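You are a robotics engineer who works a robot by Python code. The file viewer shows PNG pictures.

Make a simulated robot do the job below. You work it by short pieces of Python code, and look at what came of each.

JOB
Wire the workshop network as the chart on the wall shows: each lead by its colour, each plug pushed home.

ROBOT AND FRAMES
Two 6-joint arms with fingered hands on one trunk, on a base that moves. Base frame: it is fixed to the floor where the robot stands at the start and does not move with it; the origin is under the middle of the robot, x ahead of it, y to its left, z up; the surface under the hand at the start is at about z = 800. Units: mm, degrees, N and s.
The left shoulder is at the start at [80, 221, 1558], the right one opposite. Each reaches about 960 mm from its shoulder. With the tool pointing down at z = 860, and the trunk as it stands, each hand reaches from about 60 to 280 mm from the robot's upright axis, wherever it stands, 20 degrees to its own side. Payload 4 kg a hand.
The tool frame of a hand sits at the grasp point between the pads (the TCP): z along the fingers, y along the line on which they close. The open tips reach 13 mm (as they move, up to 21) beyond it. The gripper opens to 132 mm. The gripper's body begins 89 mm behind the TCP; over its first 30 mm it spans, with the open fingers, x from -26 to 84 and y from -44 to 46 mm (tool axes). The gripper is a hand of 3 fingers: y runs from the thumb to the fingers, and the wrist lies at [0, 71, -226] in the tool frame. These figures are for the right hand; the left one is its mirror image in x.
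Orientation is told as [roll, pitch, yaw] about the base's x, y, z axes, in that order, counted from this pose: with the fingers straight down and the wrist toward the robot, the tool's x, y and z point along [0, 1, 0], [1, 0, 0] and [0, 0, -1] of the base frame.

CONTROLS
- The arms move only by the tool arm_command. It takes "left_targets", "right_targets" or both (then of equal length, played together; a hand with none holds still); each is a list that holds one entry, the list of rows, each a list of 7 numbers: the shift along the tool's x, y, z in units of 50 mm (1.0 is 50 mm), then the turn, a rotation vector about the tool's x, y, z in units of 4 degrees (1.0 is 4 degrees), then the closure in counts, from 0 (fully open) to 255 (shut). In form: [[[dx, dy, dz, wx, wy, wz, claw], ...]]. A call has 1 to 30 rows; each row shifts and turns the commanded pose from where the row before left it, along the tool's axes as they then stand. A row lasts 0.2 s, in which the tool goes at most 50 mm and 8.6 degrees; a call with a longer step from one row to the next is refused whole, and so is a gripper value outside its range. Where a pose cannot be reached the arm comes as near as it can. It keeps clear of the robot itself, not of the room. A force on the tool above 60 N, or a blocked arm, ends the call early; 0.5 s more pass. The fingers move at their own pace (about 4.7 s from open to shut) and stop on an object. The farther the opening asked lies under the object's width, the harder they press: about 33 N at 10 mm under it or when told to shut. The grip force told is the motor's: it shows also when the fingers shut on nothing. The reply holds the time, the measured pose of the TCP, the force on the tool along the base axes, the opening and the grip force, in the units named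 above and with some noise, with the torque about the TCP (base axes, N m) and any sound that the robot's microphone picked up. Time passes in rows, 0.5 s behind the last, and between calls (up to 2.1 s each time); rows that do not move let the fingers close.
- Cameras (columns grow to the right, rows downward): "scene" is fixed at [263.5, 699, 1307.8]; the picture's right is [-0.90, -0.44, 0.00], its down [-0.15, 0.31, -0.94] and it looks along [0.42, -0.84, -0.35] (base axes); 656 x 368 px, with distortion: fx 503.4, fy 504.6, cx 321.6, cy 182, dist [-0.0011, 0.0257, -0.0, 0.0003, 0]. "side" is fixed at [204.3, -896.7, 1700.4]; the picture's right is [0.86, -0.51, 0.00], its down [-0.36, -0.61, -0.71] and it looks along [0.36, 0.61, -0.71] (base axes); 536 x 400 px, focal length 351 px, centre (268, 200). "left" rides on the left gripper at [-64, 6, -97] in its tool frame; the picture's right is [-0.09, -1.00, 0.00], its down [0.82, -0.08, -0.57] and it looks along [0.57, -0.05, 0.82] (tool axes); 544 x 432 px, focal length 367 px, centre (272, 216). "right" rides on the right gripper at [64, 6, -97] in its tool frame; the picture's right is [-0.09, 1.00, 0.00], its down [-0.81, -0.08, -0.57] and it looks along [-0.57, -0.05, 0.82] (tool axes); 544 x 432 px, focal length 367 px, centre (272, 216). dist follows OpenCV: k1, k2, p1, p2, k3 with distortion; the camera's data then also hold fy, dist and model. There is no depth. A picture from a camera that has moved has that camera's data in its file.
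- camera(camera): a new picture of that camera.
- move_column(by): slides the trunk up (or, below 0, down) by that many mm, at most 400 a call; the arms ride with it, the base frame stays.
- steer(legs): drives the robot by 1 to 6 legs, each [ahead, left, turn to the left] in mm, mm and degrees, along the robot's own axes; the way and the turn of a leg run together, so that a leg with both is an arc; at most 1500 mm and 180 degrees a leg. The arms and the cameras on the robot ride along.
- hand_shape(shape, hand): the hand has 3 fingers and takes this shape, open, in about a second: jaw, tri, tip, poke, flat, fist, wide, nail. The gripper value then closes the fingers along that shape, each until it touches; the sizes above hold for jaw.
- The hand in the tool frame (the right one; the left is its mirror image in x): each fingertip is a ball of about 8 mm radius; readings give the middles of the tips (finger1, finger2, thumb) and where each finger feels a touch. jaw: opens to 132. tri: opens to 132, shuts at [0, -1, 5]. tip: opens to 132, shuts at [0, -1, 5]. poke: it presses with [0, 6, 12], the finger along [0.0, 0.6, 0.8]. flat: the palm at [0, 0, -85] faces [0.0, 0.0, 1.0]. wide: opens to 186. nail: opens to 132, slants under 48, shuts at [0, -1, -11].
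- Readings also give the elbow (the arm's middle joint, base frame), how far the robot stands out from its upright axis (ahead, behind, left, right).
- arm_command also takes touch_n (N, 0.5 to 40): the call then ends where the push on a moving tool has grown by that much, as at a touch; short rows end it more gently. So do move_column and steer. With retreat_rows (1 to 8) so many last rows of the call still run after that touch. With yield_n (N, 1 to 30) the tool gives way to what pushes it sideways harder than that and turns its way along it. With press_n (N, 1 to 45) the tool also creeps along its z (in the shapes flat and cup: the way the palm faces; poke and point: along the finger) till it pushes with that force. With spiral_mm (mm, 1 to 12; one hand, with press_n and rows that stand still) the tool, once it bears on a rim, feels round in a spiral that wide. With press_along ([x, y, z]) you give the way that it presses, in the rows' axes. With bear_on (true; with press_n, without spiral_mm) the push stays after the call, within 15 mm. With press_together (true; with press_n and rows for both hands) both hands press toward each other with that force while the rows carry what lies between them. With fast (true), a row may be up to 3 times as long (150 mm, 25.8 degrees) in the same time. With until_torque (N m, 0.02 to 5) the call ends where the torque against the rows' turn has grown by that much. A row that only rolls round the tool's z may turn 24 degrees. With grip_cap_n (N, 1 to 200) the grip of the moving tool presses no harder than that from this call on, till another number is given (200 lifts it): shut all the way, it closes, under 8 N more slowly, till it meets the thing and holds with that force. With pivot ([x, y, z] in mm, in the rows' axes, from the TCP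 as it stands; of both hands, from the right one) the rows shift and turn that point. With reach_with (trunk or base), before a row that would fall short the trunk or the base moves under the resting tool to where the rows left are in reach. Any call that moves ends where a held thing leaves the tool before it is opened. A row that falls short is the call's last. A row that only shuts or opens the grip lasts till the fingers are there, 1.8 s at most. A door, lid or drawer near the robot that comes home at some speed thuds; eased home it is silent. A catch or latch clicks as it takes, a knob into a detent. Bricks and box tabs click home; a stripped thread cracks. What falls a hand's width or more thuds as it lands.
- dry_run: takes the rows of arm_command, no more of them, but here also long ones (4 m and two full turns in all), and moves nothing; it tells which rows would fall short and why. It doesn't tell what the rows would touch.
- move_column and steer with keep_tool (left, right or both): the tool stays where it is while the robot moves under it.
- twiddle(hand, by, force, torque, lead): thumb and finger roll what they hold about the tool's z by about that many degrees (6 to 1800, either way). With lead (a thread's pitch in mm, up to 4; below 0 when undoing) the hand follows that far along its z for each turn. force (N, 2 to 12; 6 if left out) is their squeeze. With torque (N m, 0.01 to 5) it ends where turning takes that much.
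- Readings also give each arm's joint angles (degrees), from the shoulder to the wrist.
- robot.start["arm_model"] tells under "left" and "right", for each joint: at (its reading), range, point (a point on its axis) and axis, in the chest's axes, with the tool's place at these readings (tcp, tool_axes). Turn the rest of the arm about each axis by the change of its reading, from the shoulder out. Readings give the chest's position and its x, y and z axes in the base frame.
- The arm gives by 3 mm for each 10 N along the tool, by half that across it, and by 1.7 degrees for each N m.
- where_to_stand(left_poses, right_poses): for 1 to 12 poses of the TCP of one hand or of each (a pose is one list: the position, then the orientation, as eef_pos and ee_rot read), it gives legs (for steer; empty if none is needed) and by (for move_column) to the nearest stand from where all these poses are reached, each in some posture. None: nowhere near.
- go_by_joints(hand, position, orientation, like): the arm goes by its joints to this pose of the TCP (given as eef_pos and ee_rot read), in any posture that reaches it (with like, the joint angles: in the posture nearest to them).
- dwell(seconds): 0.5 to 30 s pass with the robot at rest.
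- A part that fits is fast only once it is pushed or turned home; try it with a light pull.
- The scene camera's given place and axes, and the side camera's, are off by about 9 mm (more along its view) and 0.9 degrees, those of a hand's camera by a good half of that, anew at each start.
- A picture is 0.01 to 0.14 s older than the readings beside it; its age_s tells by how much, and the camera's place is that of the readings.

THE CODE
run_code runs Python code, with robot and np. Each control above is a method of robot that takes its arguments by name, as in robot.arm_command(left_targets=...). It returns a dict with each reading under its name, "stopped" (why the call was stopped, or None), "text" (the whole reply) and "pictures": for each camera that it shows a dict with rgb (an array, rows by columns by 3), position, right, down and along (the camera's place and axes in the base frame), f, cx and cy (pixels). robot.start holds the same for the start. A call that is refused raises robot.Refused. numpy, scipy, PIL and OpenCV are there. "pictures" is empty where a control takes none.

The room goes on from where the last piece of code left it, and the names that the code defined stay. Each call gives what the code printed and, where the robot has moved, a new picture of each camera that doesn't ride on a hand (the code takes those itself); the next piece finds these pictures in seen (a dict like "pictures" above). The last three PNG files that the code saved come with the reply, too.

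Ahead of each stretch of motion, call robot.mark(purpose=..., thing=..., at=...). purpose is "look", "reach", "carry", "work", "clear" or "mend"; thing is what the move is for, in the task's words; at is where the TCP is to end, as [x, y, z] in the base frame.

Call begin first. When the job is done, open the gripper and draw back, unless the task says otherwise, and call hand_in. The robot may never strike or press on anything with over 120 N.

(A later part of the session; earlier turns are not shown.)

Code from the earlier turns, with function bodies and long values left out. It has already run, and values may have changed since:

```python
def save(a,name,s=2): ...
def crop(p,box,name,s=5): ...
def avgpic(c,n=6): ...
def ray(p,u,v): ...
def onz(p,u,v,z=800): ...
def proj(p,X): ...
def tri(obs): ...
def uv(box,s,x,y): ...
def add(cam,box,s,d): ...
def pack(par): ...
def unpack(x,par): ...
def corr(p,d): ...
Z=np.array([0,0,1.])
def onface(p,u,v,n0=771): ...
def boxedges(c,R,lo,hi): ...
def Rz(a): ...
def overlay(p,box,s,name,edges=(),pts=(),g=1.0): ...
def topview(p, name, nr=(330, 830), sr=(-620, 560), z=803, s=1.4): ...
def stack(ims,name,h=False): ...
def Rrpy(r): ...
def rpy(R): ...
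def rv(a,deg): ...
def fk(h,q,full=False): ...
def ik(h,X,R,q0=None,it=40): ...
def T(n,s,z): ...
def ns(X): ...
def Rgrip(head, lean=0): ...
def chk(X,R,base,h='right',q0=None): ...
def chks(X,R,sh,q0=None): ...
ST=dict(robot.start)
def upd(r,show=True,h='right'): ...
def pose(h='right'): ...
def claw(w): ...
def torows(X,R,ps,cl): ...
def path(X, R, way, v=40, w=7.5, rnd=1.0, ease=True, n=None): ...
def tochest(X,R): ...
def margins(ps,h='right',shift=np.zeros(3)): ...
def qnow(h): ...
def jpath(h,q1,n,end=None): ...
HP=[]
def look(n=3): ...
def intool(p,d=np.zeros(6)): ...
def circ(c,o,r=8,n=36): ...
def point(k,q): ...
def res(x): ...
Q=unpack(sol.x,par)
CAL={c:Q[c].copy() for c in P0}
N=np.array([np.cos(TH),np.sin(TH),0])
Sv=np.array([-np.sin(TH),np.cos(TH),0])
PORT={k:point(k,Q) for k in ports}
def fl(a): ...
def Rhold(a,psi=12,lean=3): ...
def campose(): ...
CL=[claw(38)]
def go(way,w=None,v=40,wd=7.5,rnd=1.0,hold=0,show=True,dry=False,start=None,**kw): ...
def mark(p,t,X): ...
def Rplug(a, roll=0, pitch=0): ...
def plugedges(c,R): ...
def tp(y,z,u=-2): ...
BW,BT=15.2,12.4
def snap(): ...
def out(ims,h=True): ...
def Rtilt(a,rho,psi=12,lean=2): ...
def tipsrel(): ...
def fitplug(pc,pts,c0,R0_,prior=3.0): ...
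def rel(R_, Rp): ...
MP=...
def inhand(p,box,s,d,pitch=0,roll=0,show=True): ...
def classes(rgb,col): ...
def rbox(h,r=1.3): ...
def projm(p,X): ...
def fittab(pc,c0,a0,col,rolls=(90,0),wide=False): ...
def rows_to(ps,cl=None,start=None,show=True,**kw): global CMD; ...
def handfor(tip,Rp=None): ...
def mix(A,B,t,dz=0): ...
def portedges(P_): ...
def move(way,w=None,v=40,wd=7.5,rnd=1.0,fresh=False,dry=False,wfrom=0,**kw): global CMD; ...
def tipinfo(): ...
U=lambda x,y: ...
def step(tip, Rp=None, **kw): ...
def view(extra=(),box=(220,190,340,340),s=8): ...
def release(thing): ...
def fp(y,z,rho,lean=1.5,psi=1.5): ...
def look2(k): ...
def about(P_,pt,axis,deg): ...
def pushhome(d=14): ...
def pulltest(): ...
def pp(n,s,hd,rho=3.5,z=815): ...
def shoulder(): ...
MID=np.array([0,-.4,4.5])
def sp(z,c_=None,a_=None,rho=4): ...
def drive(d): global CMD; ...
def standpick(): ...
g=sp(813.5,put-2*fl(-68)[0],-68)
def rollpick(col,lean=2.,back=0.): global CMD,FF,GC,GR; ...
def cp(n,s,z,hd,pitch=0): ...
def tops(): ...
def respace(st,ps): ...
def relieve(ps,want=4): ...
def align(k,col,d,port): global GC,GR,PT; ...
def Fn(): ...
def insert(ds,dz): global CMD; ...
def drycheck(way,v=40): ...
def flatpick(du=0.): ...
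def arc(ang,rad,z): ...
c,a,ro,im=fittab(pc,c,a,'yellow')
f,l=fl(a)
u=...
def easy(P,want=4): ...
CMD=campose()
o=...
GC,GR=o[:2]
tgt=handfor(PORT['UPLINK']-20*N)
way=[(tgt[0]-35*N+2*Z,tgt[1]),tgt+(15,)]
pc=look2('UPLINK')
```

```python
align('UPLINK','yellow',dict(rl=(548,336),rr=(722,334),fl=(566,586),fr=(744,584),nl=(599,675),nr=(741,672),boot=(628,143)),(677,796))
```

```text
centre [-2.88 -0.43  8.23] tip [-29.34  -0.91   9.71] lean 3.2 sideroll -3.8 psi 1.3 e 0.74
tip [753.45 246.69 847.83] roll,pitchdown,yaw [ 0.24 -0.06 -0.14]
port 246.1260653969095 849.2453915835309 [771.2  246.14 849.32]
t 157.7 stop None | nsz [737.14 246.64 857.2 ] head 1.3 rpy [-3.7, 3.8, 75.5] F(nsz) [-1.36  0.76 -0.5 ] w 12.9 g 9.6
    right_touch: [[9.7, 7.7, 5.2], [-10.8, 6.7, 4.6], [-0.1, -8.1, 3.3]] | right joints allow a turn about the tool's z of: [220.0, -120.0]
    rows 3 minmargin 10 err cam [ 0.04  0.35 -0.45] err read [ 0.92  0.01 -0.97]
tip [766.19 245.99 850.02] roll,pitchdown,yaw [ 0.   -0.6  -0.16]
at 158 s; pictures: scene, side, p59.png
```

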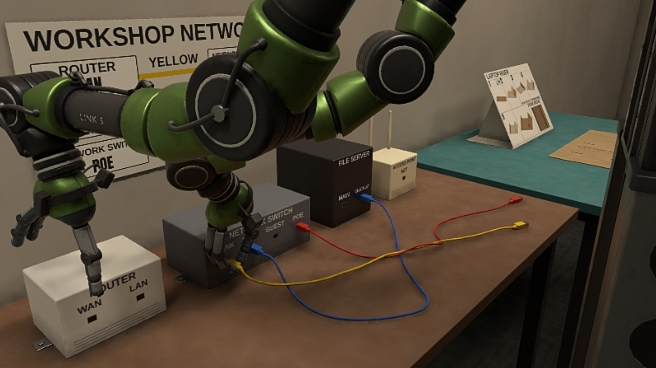

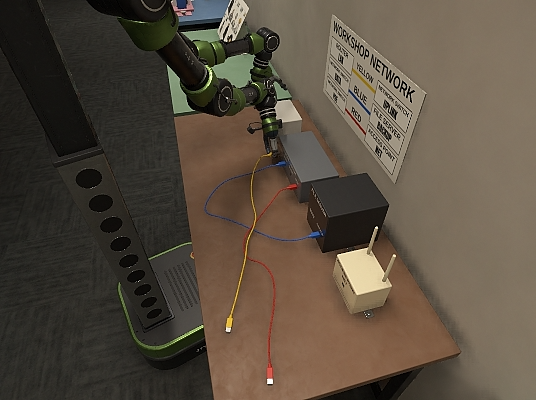

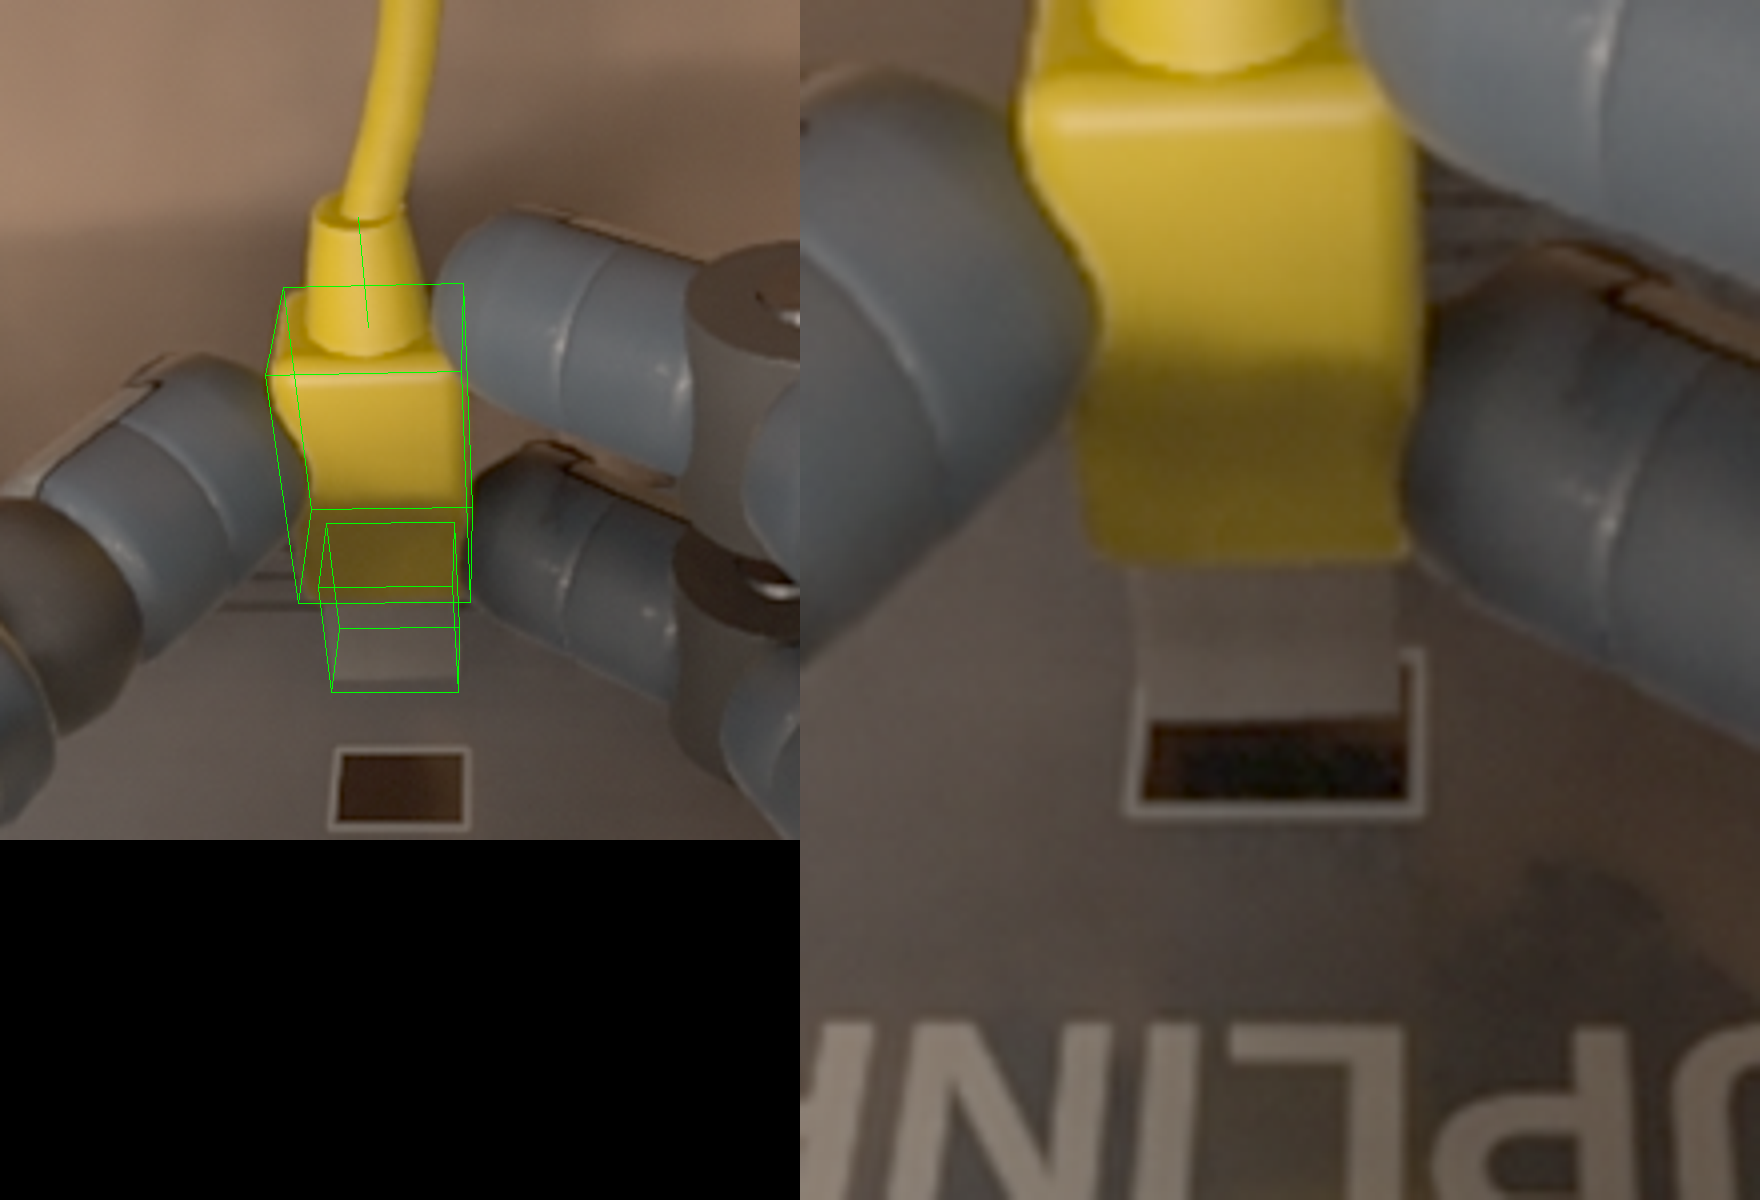

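```python
def insert(ds,dz,dn=0):
    global CMD
    X,R=CMD;X=X+ds*Sv+dz*Z+dn*N;n0=campose()[0]@N+dn
    r=rows_to([(X+k*N,R) for k in (1,3.5,6,8.5,11)],touch_n=6);tipinfo()
    pc,im=view(s=5)
    if r['stopped']: CMD=campose()
    if campose()[0]@N-n0<7.5: out(im);raise Exception('not entered')
    r=pushhome(18)
    if 'snap' not in r['text'] and Fn()>-32:
        X,R=CMD;r=rows_to([(X+k*N,R) for k in (1.7,3.4,5)]);tipinfo()
    pc,im2=view(s=5)
    if 'snap' not in r['text']: out([im,im2]);raise Exception('no snap')
    X,R=CMD;d=(5-Fn())*0.5
    rows_to([(X-d*k*N,R) for k in (.3,.6,.85,1)])
    if Fn()<3.5: X,R=CMD;d=(5.5-Fn())*.45;rows_to([(X-d*k*N,R) for k in (.5,1)])
    pc,im3=view(s=5);out([im,im2,im3])
insert(.45,-.5,1.5)
```

```text
t 159.1 stop None | nsz [746.96 246.78 856.7 ] head 1.1 rpy [-3.5, 3.8, 75.3] F(nsz) [-5.52 -0.3   1.4 ] w 12.9 g 10.5
    right_touch: [[9.9, 7.9, 4.7], [-11.3, 6.6, 5.4], [-0.2, -8.4, 2.8]] | right joints allow a turn about the tool's z of: [220.0, -120.0]
tip [777.37 246.85 849.14] roll,pitchdown,yaw [ 0.07 -0.56 -0.11]
t 161.0 stop None | nsz [752.41 246.23 856.7 ] head 1.9 rpy [-3.2, 4.1, 76.1] F(nsz) [-31.89  -0.69   5.8 ] w 13.9 g 28.6
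    right_touch: [[10.1, 7.7, 4.0], [-14.0, 10.0, 5.4], [-0.5, -6.8, 1.4]] | right joints allow a turn about the tool's z of: [70.0, -120.0] | heard: snap
tip [784.73 246.7  848.86] roll,pitchdown,yaw [-0.42 -0.23  0.54]
torque nsz [ 0.12 -0.04  0.41]
t 162.1 stop None | nsz [750.57 246.86 856.  ] head 1.6 rpy [-4.1, 3.8, 75.7] F(nsz) [ 1.94 -2.47  0.8 ] w 13.9 g 28.2
    right_touch: [[10.4, 8.2, 3.5], [-12.8, 7.9, 3.8], [-0.4, -7.1, 2.1]] | right joints allow a turn about the tool's z of: [220.0, -120.0]
t 162.8 stop None | nsz [750.16 246.85 856.3 ] head 1.6 rpy [-4.2, 3.8, 75.7] F(nsz) [ 7.22 -1.31 -1.8 ] w 13.9 g 27.7
    right_touch: [[9.4, 7.8, 3.7], [-12.5, 8.5, 4.8], [0.7, -7.0, 2.0]] | right joints allow a turn about the tool's z of: [220.0, -120.0]
at 163 s; pictures: scene, side, p60.png
```

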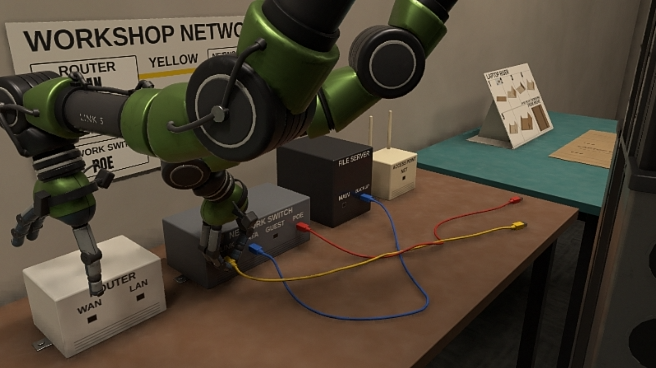

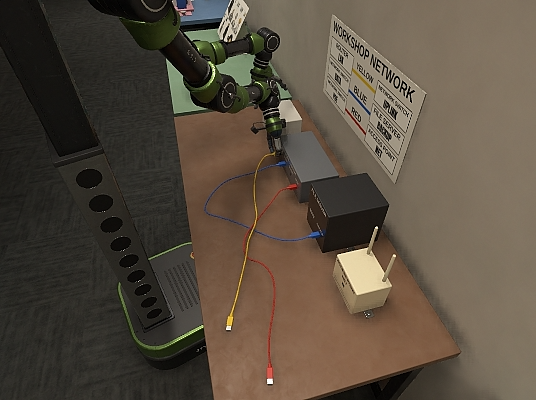

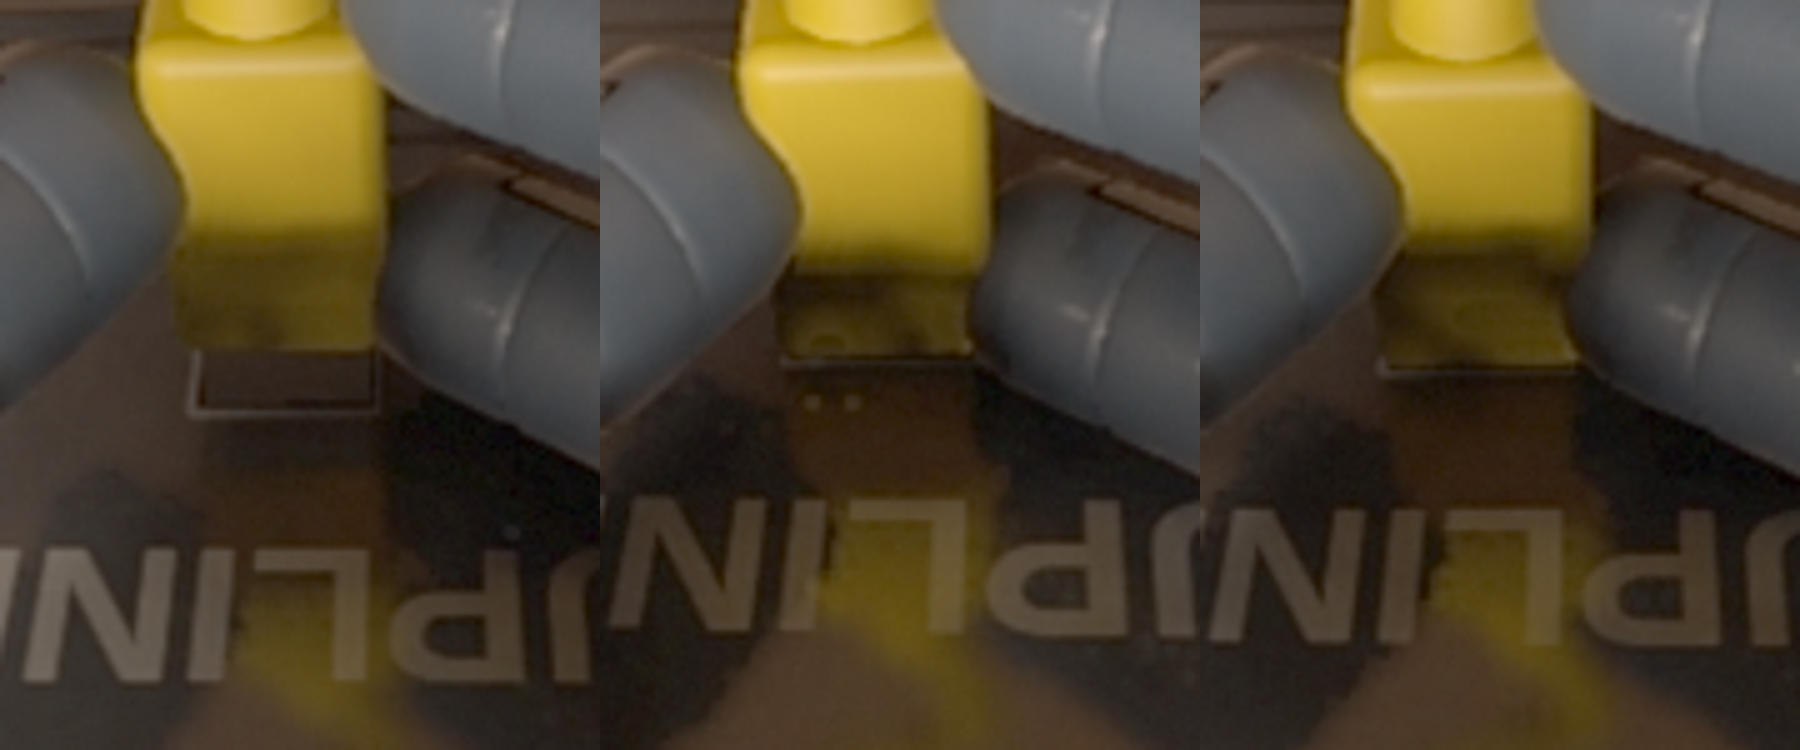

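```python
print({k:(ns(v[0]),v[1]) for k,v in Q.items()})
ps_=corr(avgpic('side',4),CAL['side'])
c,a=T(518,-517,0),-97.;f,l=fl(a)
u=proj(ps_,c+806*Z).astype(int)
out(overlay(ps_,(u[0]-70,u[1]-70,u[0]+30,u[1]+20),10,None,plugedges(c+806.2*Z,Rplug(a)),g=.7))
g=sp(848,c-4*f)
way=[(CMD[0]-16*N+32*Z,CMD[1],20),(T(680,120,905),mix(CMD,g,.2)[1]),(T(630,-150,905),mix(CMD,g,.55)[1]),(T(550,-430,880),mix(CMD,g,.93)[1]),g+(25,)]
move(way,dry=True,v=46);drycheck(way,46)
```

```text
Traceback (most recent call last):
  File "code85", line 1, in <module>
    print({k:(ns(v[0]),v[1]) for k,v in Q.items()})
              ~~^^^^^^
  File "code8", line 29, in ns
    def ns(X): return np.array([X@N,X@Sv,X[2]])
                                ~^~
ValueError: matmul: Input operand 0 does not have enough dimensions (has 0, gufunc core with signature (n?,k),(k,m?)->(n?,m?) requires 1)
at 163 s; pictures: none, as the robot has not moved
```

```python
ps_=corr(avgpic('side',4),CAL['side'])
c,a=T(518,-517,0),-97.;f,l=fl(a)
u=proj(ps_,c+806*Z).astype(int)
out(overlay(ps_,(u[0]-70,u[1]-70,u[0]+30,u[1]+20),10,None,plugedges(c+806.2*Z,Rplug(a)),g=.7))
g=sp(848,c-4*f)
way=[(CMD[0]-16*N+32*Z,CMD[1],20),(T(680,120,905),mix(CMD,g,.2)[1]),(T(630,-150,905),mix(CMD,g,.55)[1]),(T(550,-430,880),mix(CMD,g,.93)[1]),g+(25,)]
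move(way,dry=True,v=46);drycheck(way,46)
```

```text
rows 23 margins [11, 8, 4, 4, 4, 4, 4, 4, 4, 4, 4, 4, 4, 5, 6, 7, 9, 10, 12, 14, 16, 18, 19] [ 82.65  21.37  55.35 -30.7  -95.84 -57.85]
23 every row is in reach
at 163 s; pictures: scene, side, p61.png
```

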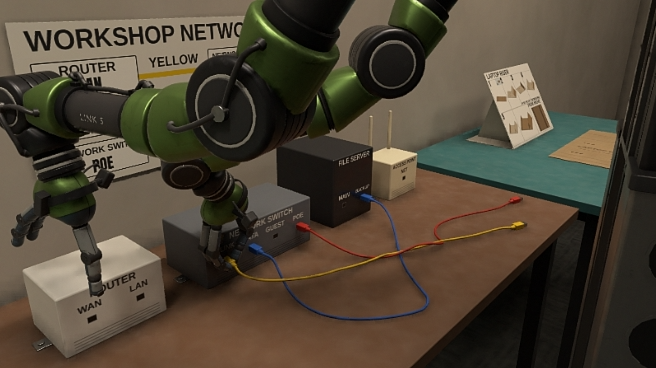

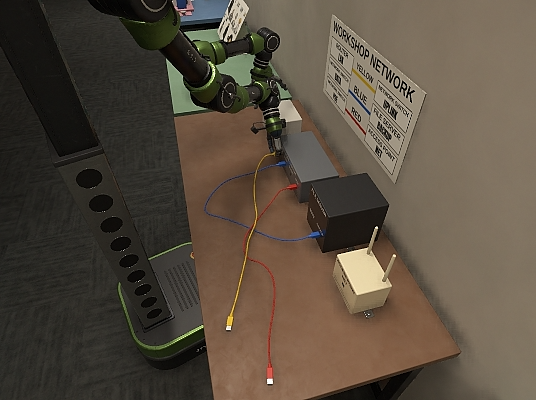

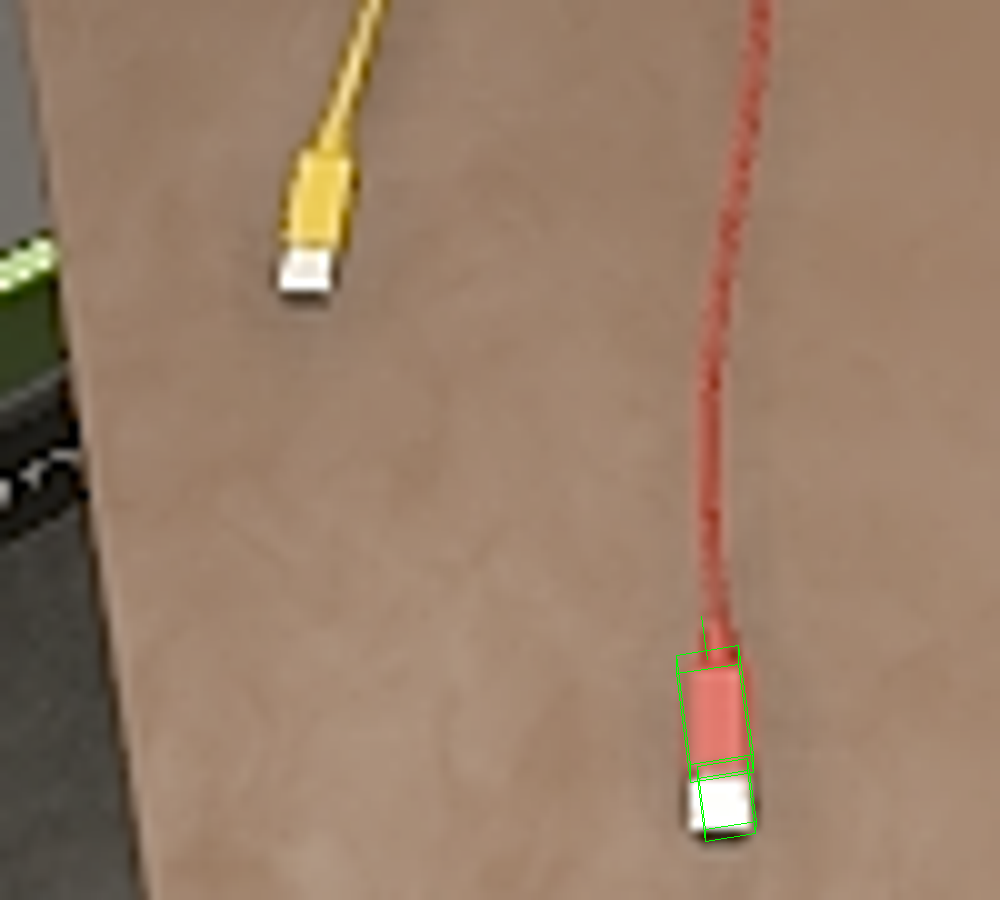

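```python
a=-100.;f,l=fl(a);g=sp(846,c-4*f)
release('yellow plug in UPLINK')
mark('reach','red plug, loose end',sp(808.3,c-4*f)[0])
way=[(CMD[0]-16*N+32*Z,CMD[1],20),(T(680,120,905),mix(CMD,g,.2)[1]),(T(630,-150,905),mix(CMD,g,.55)[1]),(T(550,-430,880),mix(CMD,g,.93)[1]),g+(25,)]
drycheck(way,46);move(way,v=46)
pc=corr(look(),CAL['right']);c,a,roll,im=fittab(pc,c,a,'red',(0,90),True);f,l=fl(a)
out([overlay(pc,(0,0,544,432),2,None,g=.6),im])
```

```text
23 every row is in reach
t 169.7 stop None | nsz [ 521.18 -512.51  848.1 ] head -99.6 rpy [0.2, -3.9, -25.2] F(nsz) [-0.62 -0.38 -0.2 ] w 27.3 g 0.2
    right joints allow a turn about the tool's z of: [240.0, -110.0]
    rows 23 minmargin 4 err cam [ 2.67 -0.88 -1.46] err read [ 2.23 -0.42 -2.42]
roll 0 score -2541
roll 90 score -2345
plug [ 519.3  -520.69    0.  ] head -104.5 roll 0
at 170 s; pictures: scene, side, p62.png
```

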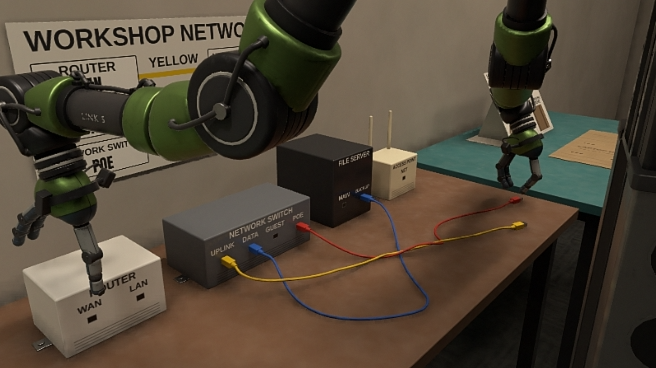

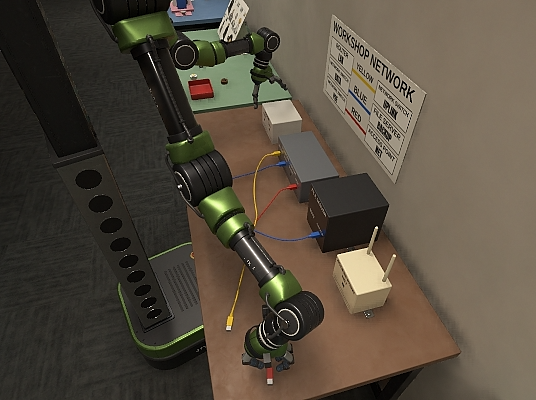

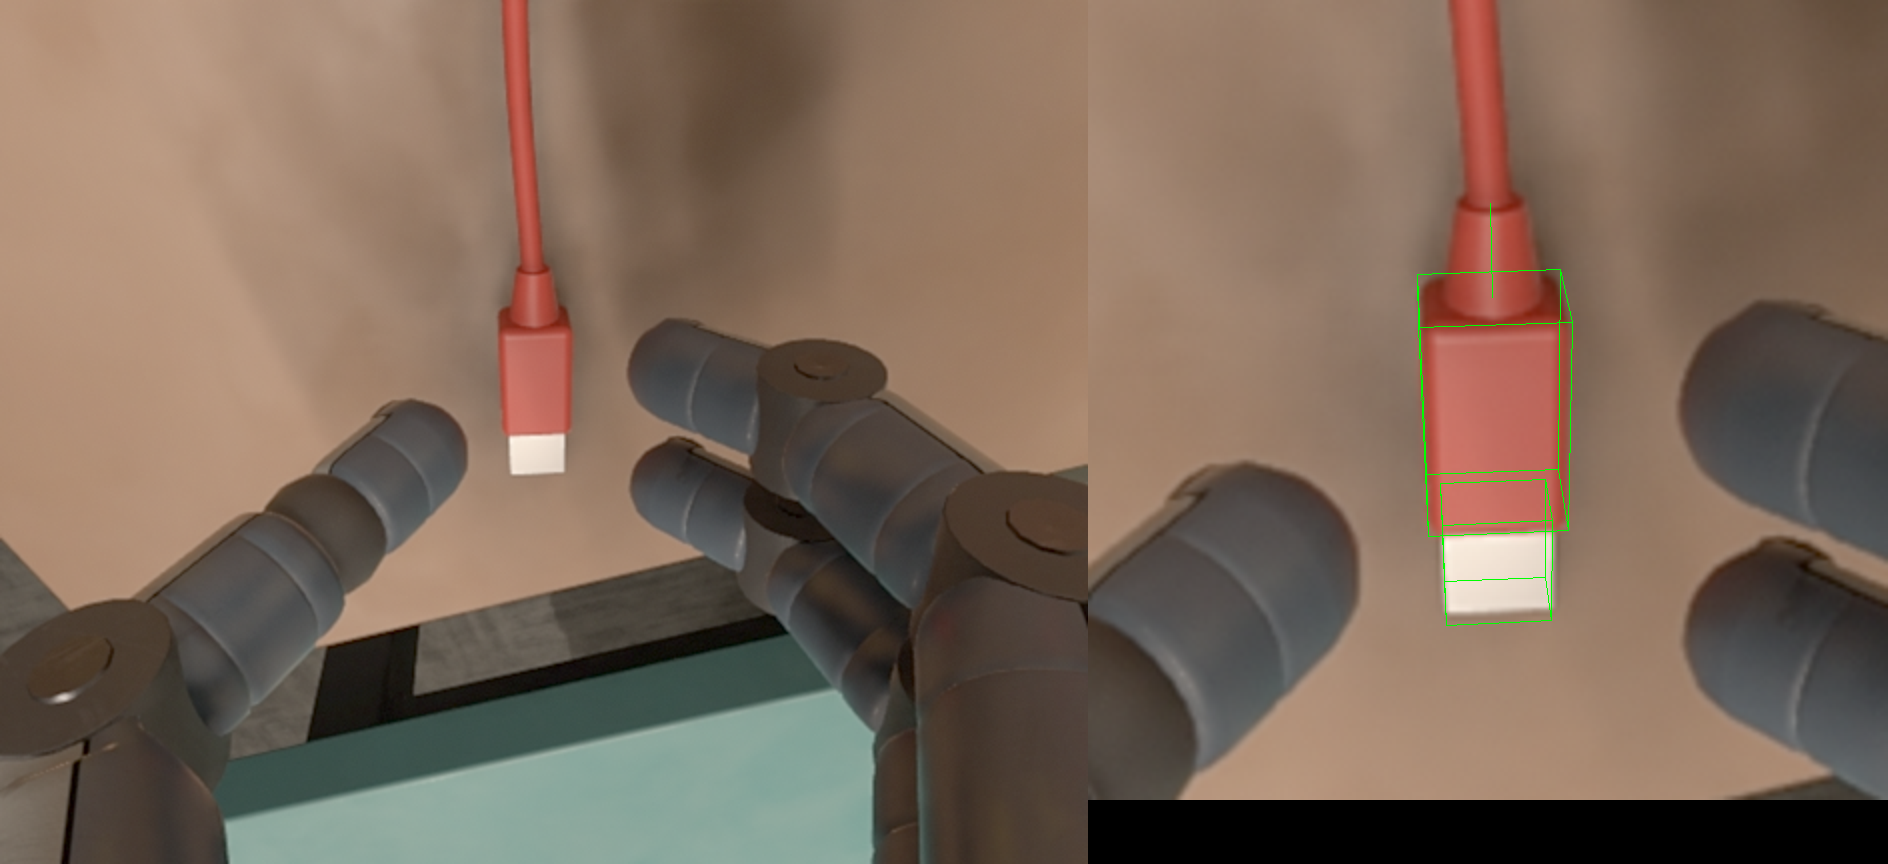

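```python
def flatpick2(col,du=-4.6,z=808.6):
    global GC,GR
    R=Rtilt(a,2.5,2,2.5);g=(c+du*f+z*Z-R@MID,R)
    move([(g[0]+14*Z,g[1]),g+(7,)],v=20,rnd=.6,fresh=True,w=22);tipsrel()
    CL[0]=claw(8);rows_to([CMD,CMD],grip_cap_n=6);tipsrel()
    pc=corr(look(),CAL['right'])
    c2,a2,_,im=fittab(pc,c,a,col,(0,));print((c2-c)@f,(c2-c)@l);out(im)
    X,R=campose();GC=R.T@(c2+806.5*Z-X);GR=R.T@Rplug(a2,0,0);print(GC,rel(np.eye(3),GR))
flatpick2('red')
```

```text
t 171.1 stop None | nsz [ 520.13 -515.08  814.9 ] head -102.8 rpy [-2.7, -2.4, -28.3] F(nsz) [ 0.2  -0.36  3.2 ] w 22.8 g 0.1
    right_touch: [-, -, [4.3, -21.4, 14.2]] | right joints allow a turn about the tool's z of: [230.0, -110.0]
    rows 5 minmargin 20 err cam [-2.25 -0.84  1.2 ] err read [-0.58  1.    1.79]
tips u,l,z [[-15.9, 17.3, 808.8], [9.1, 17.5, 810.5], [-2.2, -20.5, 810.4]] [[12.1, 19.2, 5.7], [-12.9, 18.7, 5.2], [-0.5, -18.9, 3.2]]
t 172.4 stop None | nsz [ 520.04 -515.11  815.4 ] head -102.6 rpy [-2.6, -2.5, -28.1] F(nsz) [-1.64 -0.46  2.5 ] w 14.6 g 6.4
    right_mean force: [-0.8, 0.78, 3.78] | right_touch: [[7.3, 7.3, 4.5], [-10.8, 6.4, 4.0], [2.4, -11.4, 8.1]] | right joints allow a turn about the tool's z of: [230.0, -110.0]
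tips u,l,z [[-15.6, 11.0, 809.6], [7.9, 11.2, 810.7], [-3.5, -15.7, 811.1]] [[11.2, 13.0, 5.2], [-12.3, 12.5, 5.2], [-0.1, -14.0, 3.1]]
roll 0 score -3534
plug [ 516.79 -521.37    0.  ] head -108.3 roll 0
1.2939880788914762 -2.263910838030717
[-5.06 -0.92  8.53] lean 2.5 sideroll 2.6 psi 5.5
at 172 s; pictures: scene, side, p63.png
```

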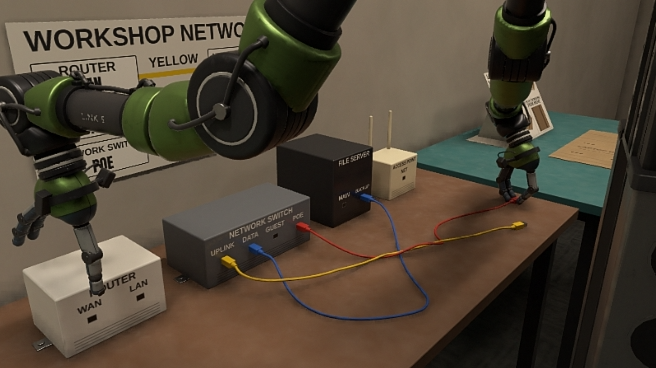

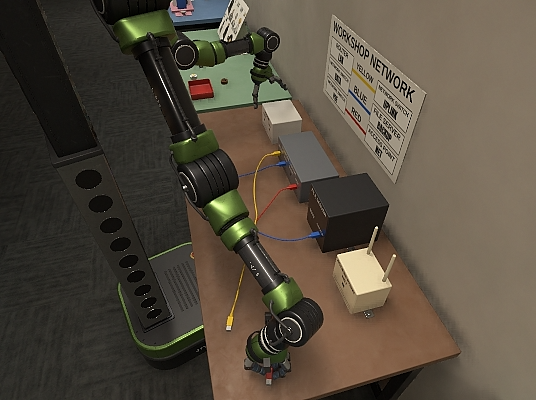

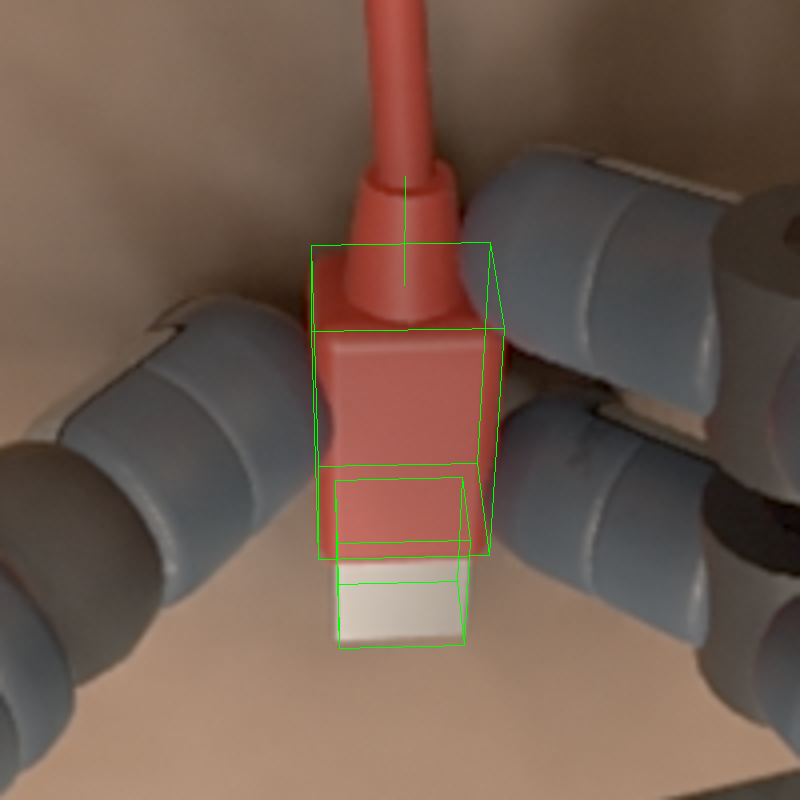

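```python
tgt=handfor(PORT['NET']-20*N)
mark('carry','red plug to access point NET',tgt[0])
way=[(CMD[0]+4*Z,CMD[1],2.5),(CMD[0]+22*Z,CMD[1],15),cp(570,-505,855,-75),cp(640,-420,858,-28),(tgt[0]-30*N+2*Z,tgt[1]),(tgt[0]+1*Z,tgt[1],15)]
drycheck(way)
move(way,grip_cap_n=9);tipinfo();pc=look2('NET')
```

```text
22 every row is in reach
t 177.1 stop None | nsz [ 719.78 -363.25  857.7 ] head 5.4 rpy [-2.5, -2.3, 79.9] F(nsz) [0.51 0.04 0.3 ] w 12.5 g 6.4
    right_touch: [[7.8, 7.7, 5.2], [-10.9, 6.0, 4.2], [-0.5, -6.8, 3.9]] | right joints allow a turn about the tool's z of: [310.0, -30.0]
    rows 22 minmargin 22 err cam [ 0.73 -0.99 -0.42] err read [ 0.47 -0.41 -0.81]
tip [ 752.02 -363.97  849.73] roll,pitchdown,yaw [-0.02  0.1  -0.16]
at 177 s; pictures: scene, side, p64.png
```

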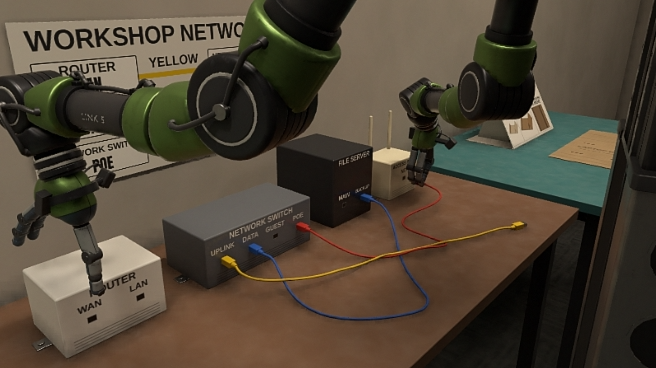

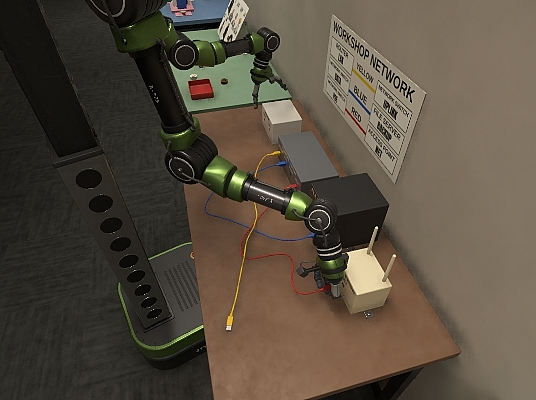

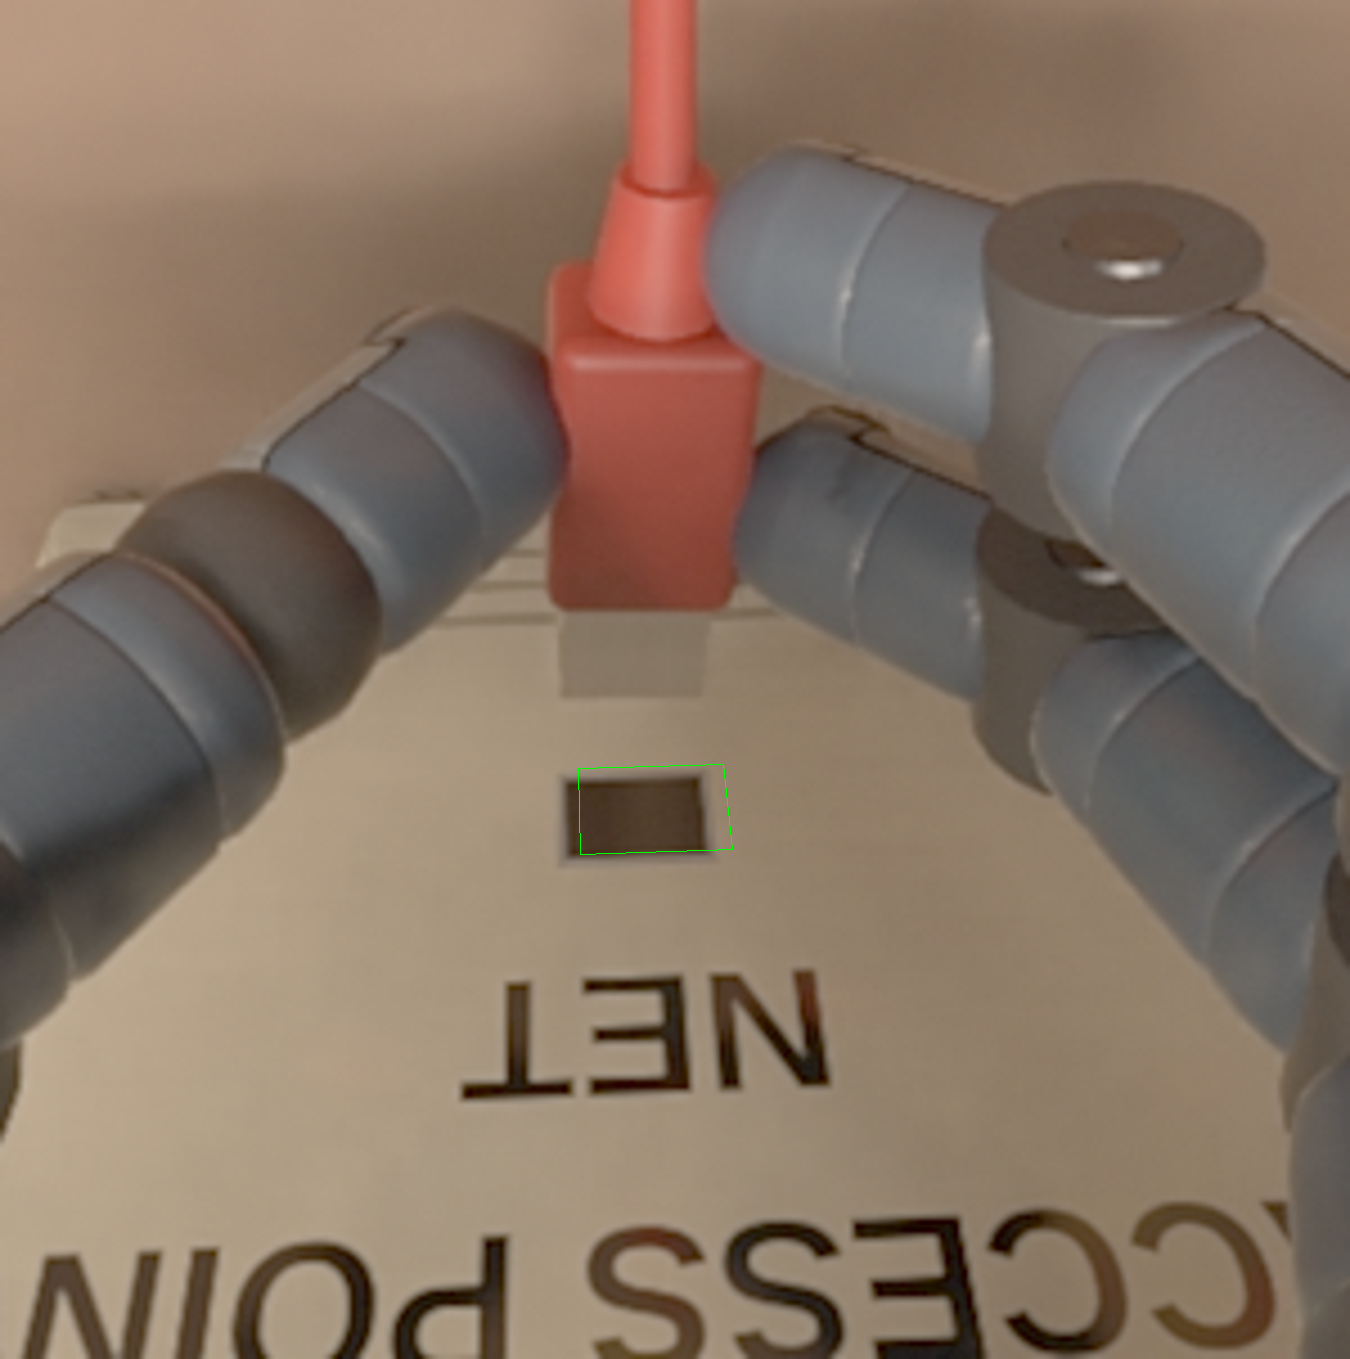

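```python
align('NET','red',dict(rl=(572,360),rr=(746,363),fl=(552,608),fr=(728,609),nl=(561,697),nr=(702,696),boot=(666,182)),(636,816))
```

```text
centre [-6.08 -1.09  9.13] tip [-32.28  -4.94  10.24] lean 2.4 sideroll 3.0 psi 8.2 e 0.52
tip [ 753.05 -365.28  849.14] roll,pitchdown,yaw [-0.22  0.16 -2.89]
port -364.5873742269349 850.0387899425345 [ 771.71 -364.57  849.72]
t 178.2 stop None | nsz [ 735.63 -362.78  858.8 ] head 8.2 rpy [-3.8, -2.5, 82.8] F(nsz) [-0.28  0.65  0.1 ] w 12.5 g 5.8
    right_touch: [[8.1, 8.2, 5.0], [-10.9, 6.0, 3.5], [-0.6, -7.1, 4.3]] | right joints allow a turn about the tool's z of: [310.0, -30.0]
    rows 3 minmargin 49 err cam [ 1.76 -0.13  0.6 ] err read [0.86 1.07 0.58]
tip [ 769.74 -363.76  850.6 ] roll,pitchdown,yaw [-0.06 -1.09 -0.07]
at 178 s; pictures: scene, side, p65.png
```

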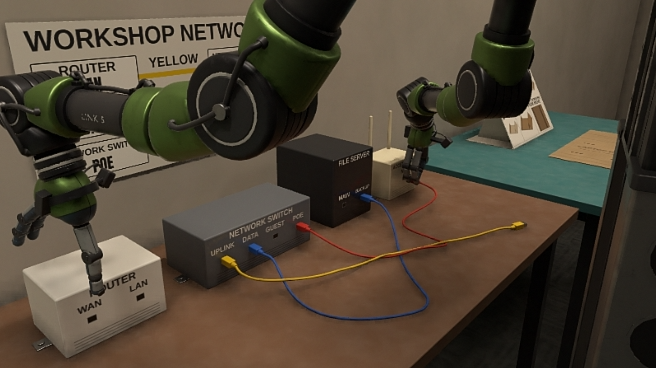

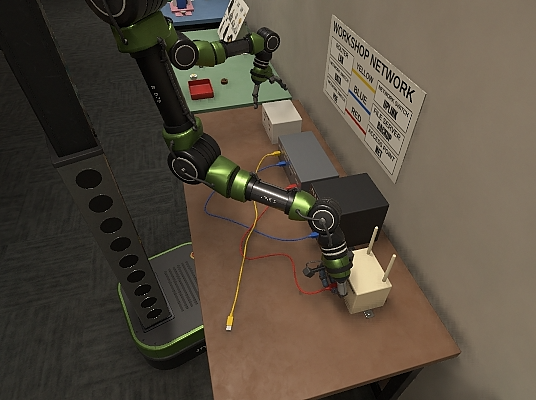

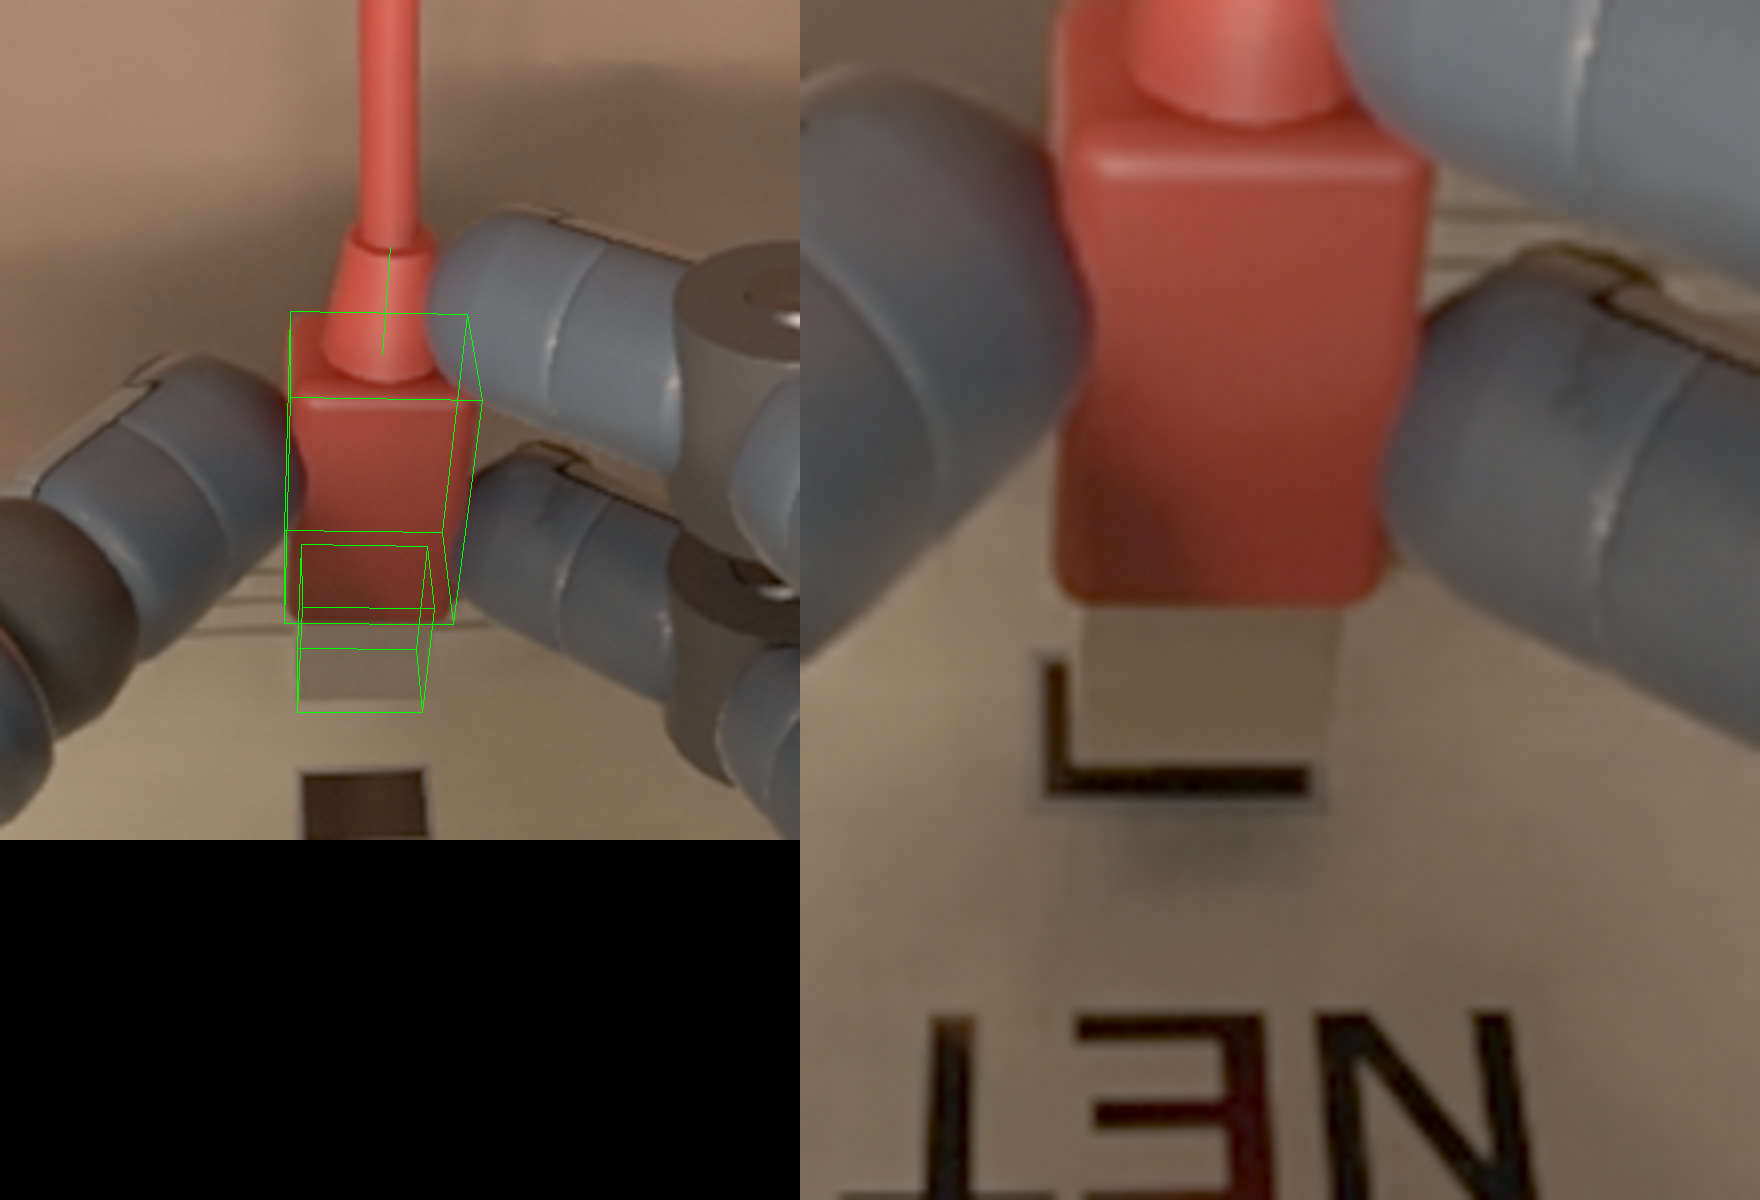

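```python
insert(-.9,-.85,-.5)
```

```text
t 179.8 stop None | nsz [ 742.37 -365.36  858.4 ] head 8.1 rpy [-3.7, -2.5, 82.7] F(nsz) [-5.56  0.21 -0.5 ] w 13.2 g 9.1
    right_touch: [[8.2, 7.8, 5.4], [-10.5, 7.6, 3.6], [-1.2, -7.1, 3.9]] | right joints allow a turn about the tool's z of: [310.0, -30.0]
tip [ 777.22 -364.16  850.79] roll,pitchdown,yaw [ 0.01 -0.97 -0.16]
t 181.6 stop None | nsz [ 753.13 -365.58  856.4 ] head 8.1 rpy [-3.1, -2.7, 82.7] F(nsz) [-21.11  -1.74   2.9 ] w 13.4 g 28.7
    right_touch: [[9.0, 8.8, 4.9], [-11.1, 7.5, 4.4], [-1.3, -6.4, 2.8]] | right joints allow a turn about the tool's z of: [310.0, -30.0] | heard: snap
tip [ 786.53 -364.29  847.33] roll,pitchdown,yaw [ 0.1  -0.43 -0.13]
torque nsz [0.05 0.1  0.09]
t 182.6 stop None | nsz [ 752.5  -364.82  858.3 ] head 8.2 rpy [-3.7, -2.5, 82.8] F(nsz) [-1.75 -2.67  0.1 ] w 13.3 g 27.8
    right_touch: [[9.9, 7.9, 5.0], [-11.2, 7.3, 4.2], [-1.5, -6.9, 2.9]] | right joints allow a turn about the tool's z of: [310.0, -30.0]
t 183.5 stop None | nsz [ 750.64 -365.23  857.6 ] head 8.1 rpy [-4.0, -2.5, 82.7] F(nsz) [ 7.21 -0.9  -1.2 ] w 13.1 g 28.2
    right_touch: [[9.8, 6.9, 5.8], [-10.2, 6.9, 4.4], [-1.6, -7.4, 3.0]] | right joints allow a turn about the tool's z of: [310.0, -30.0]
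at 184 s; pictures: scene, side, p66.png
```

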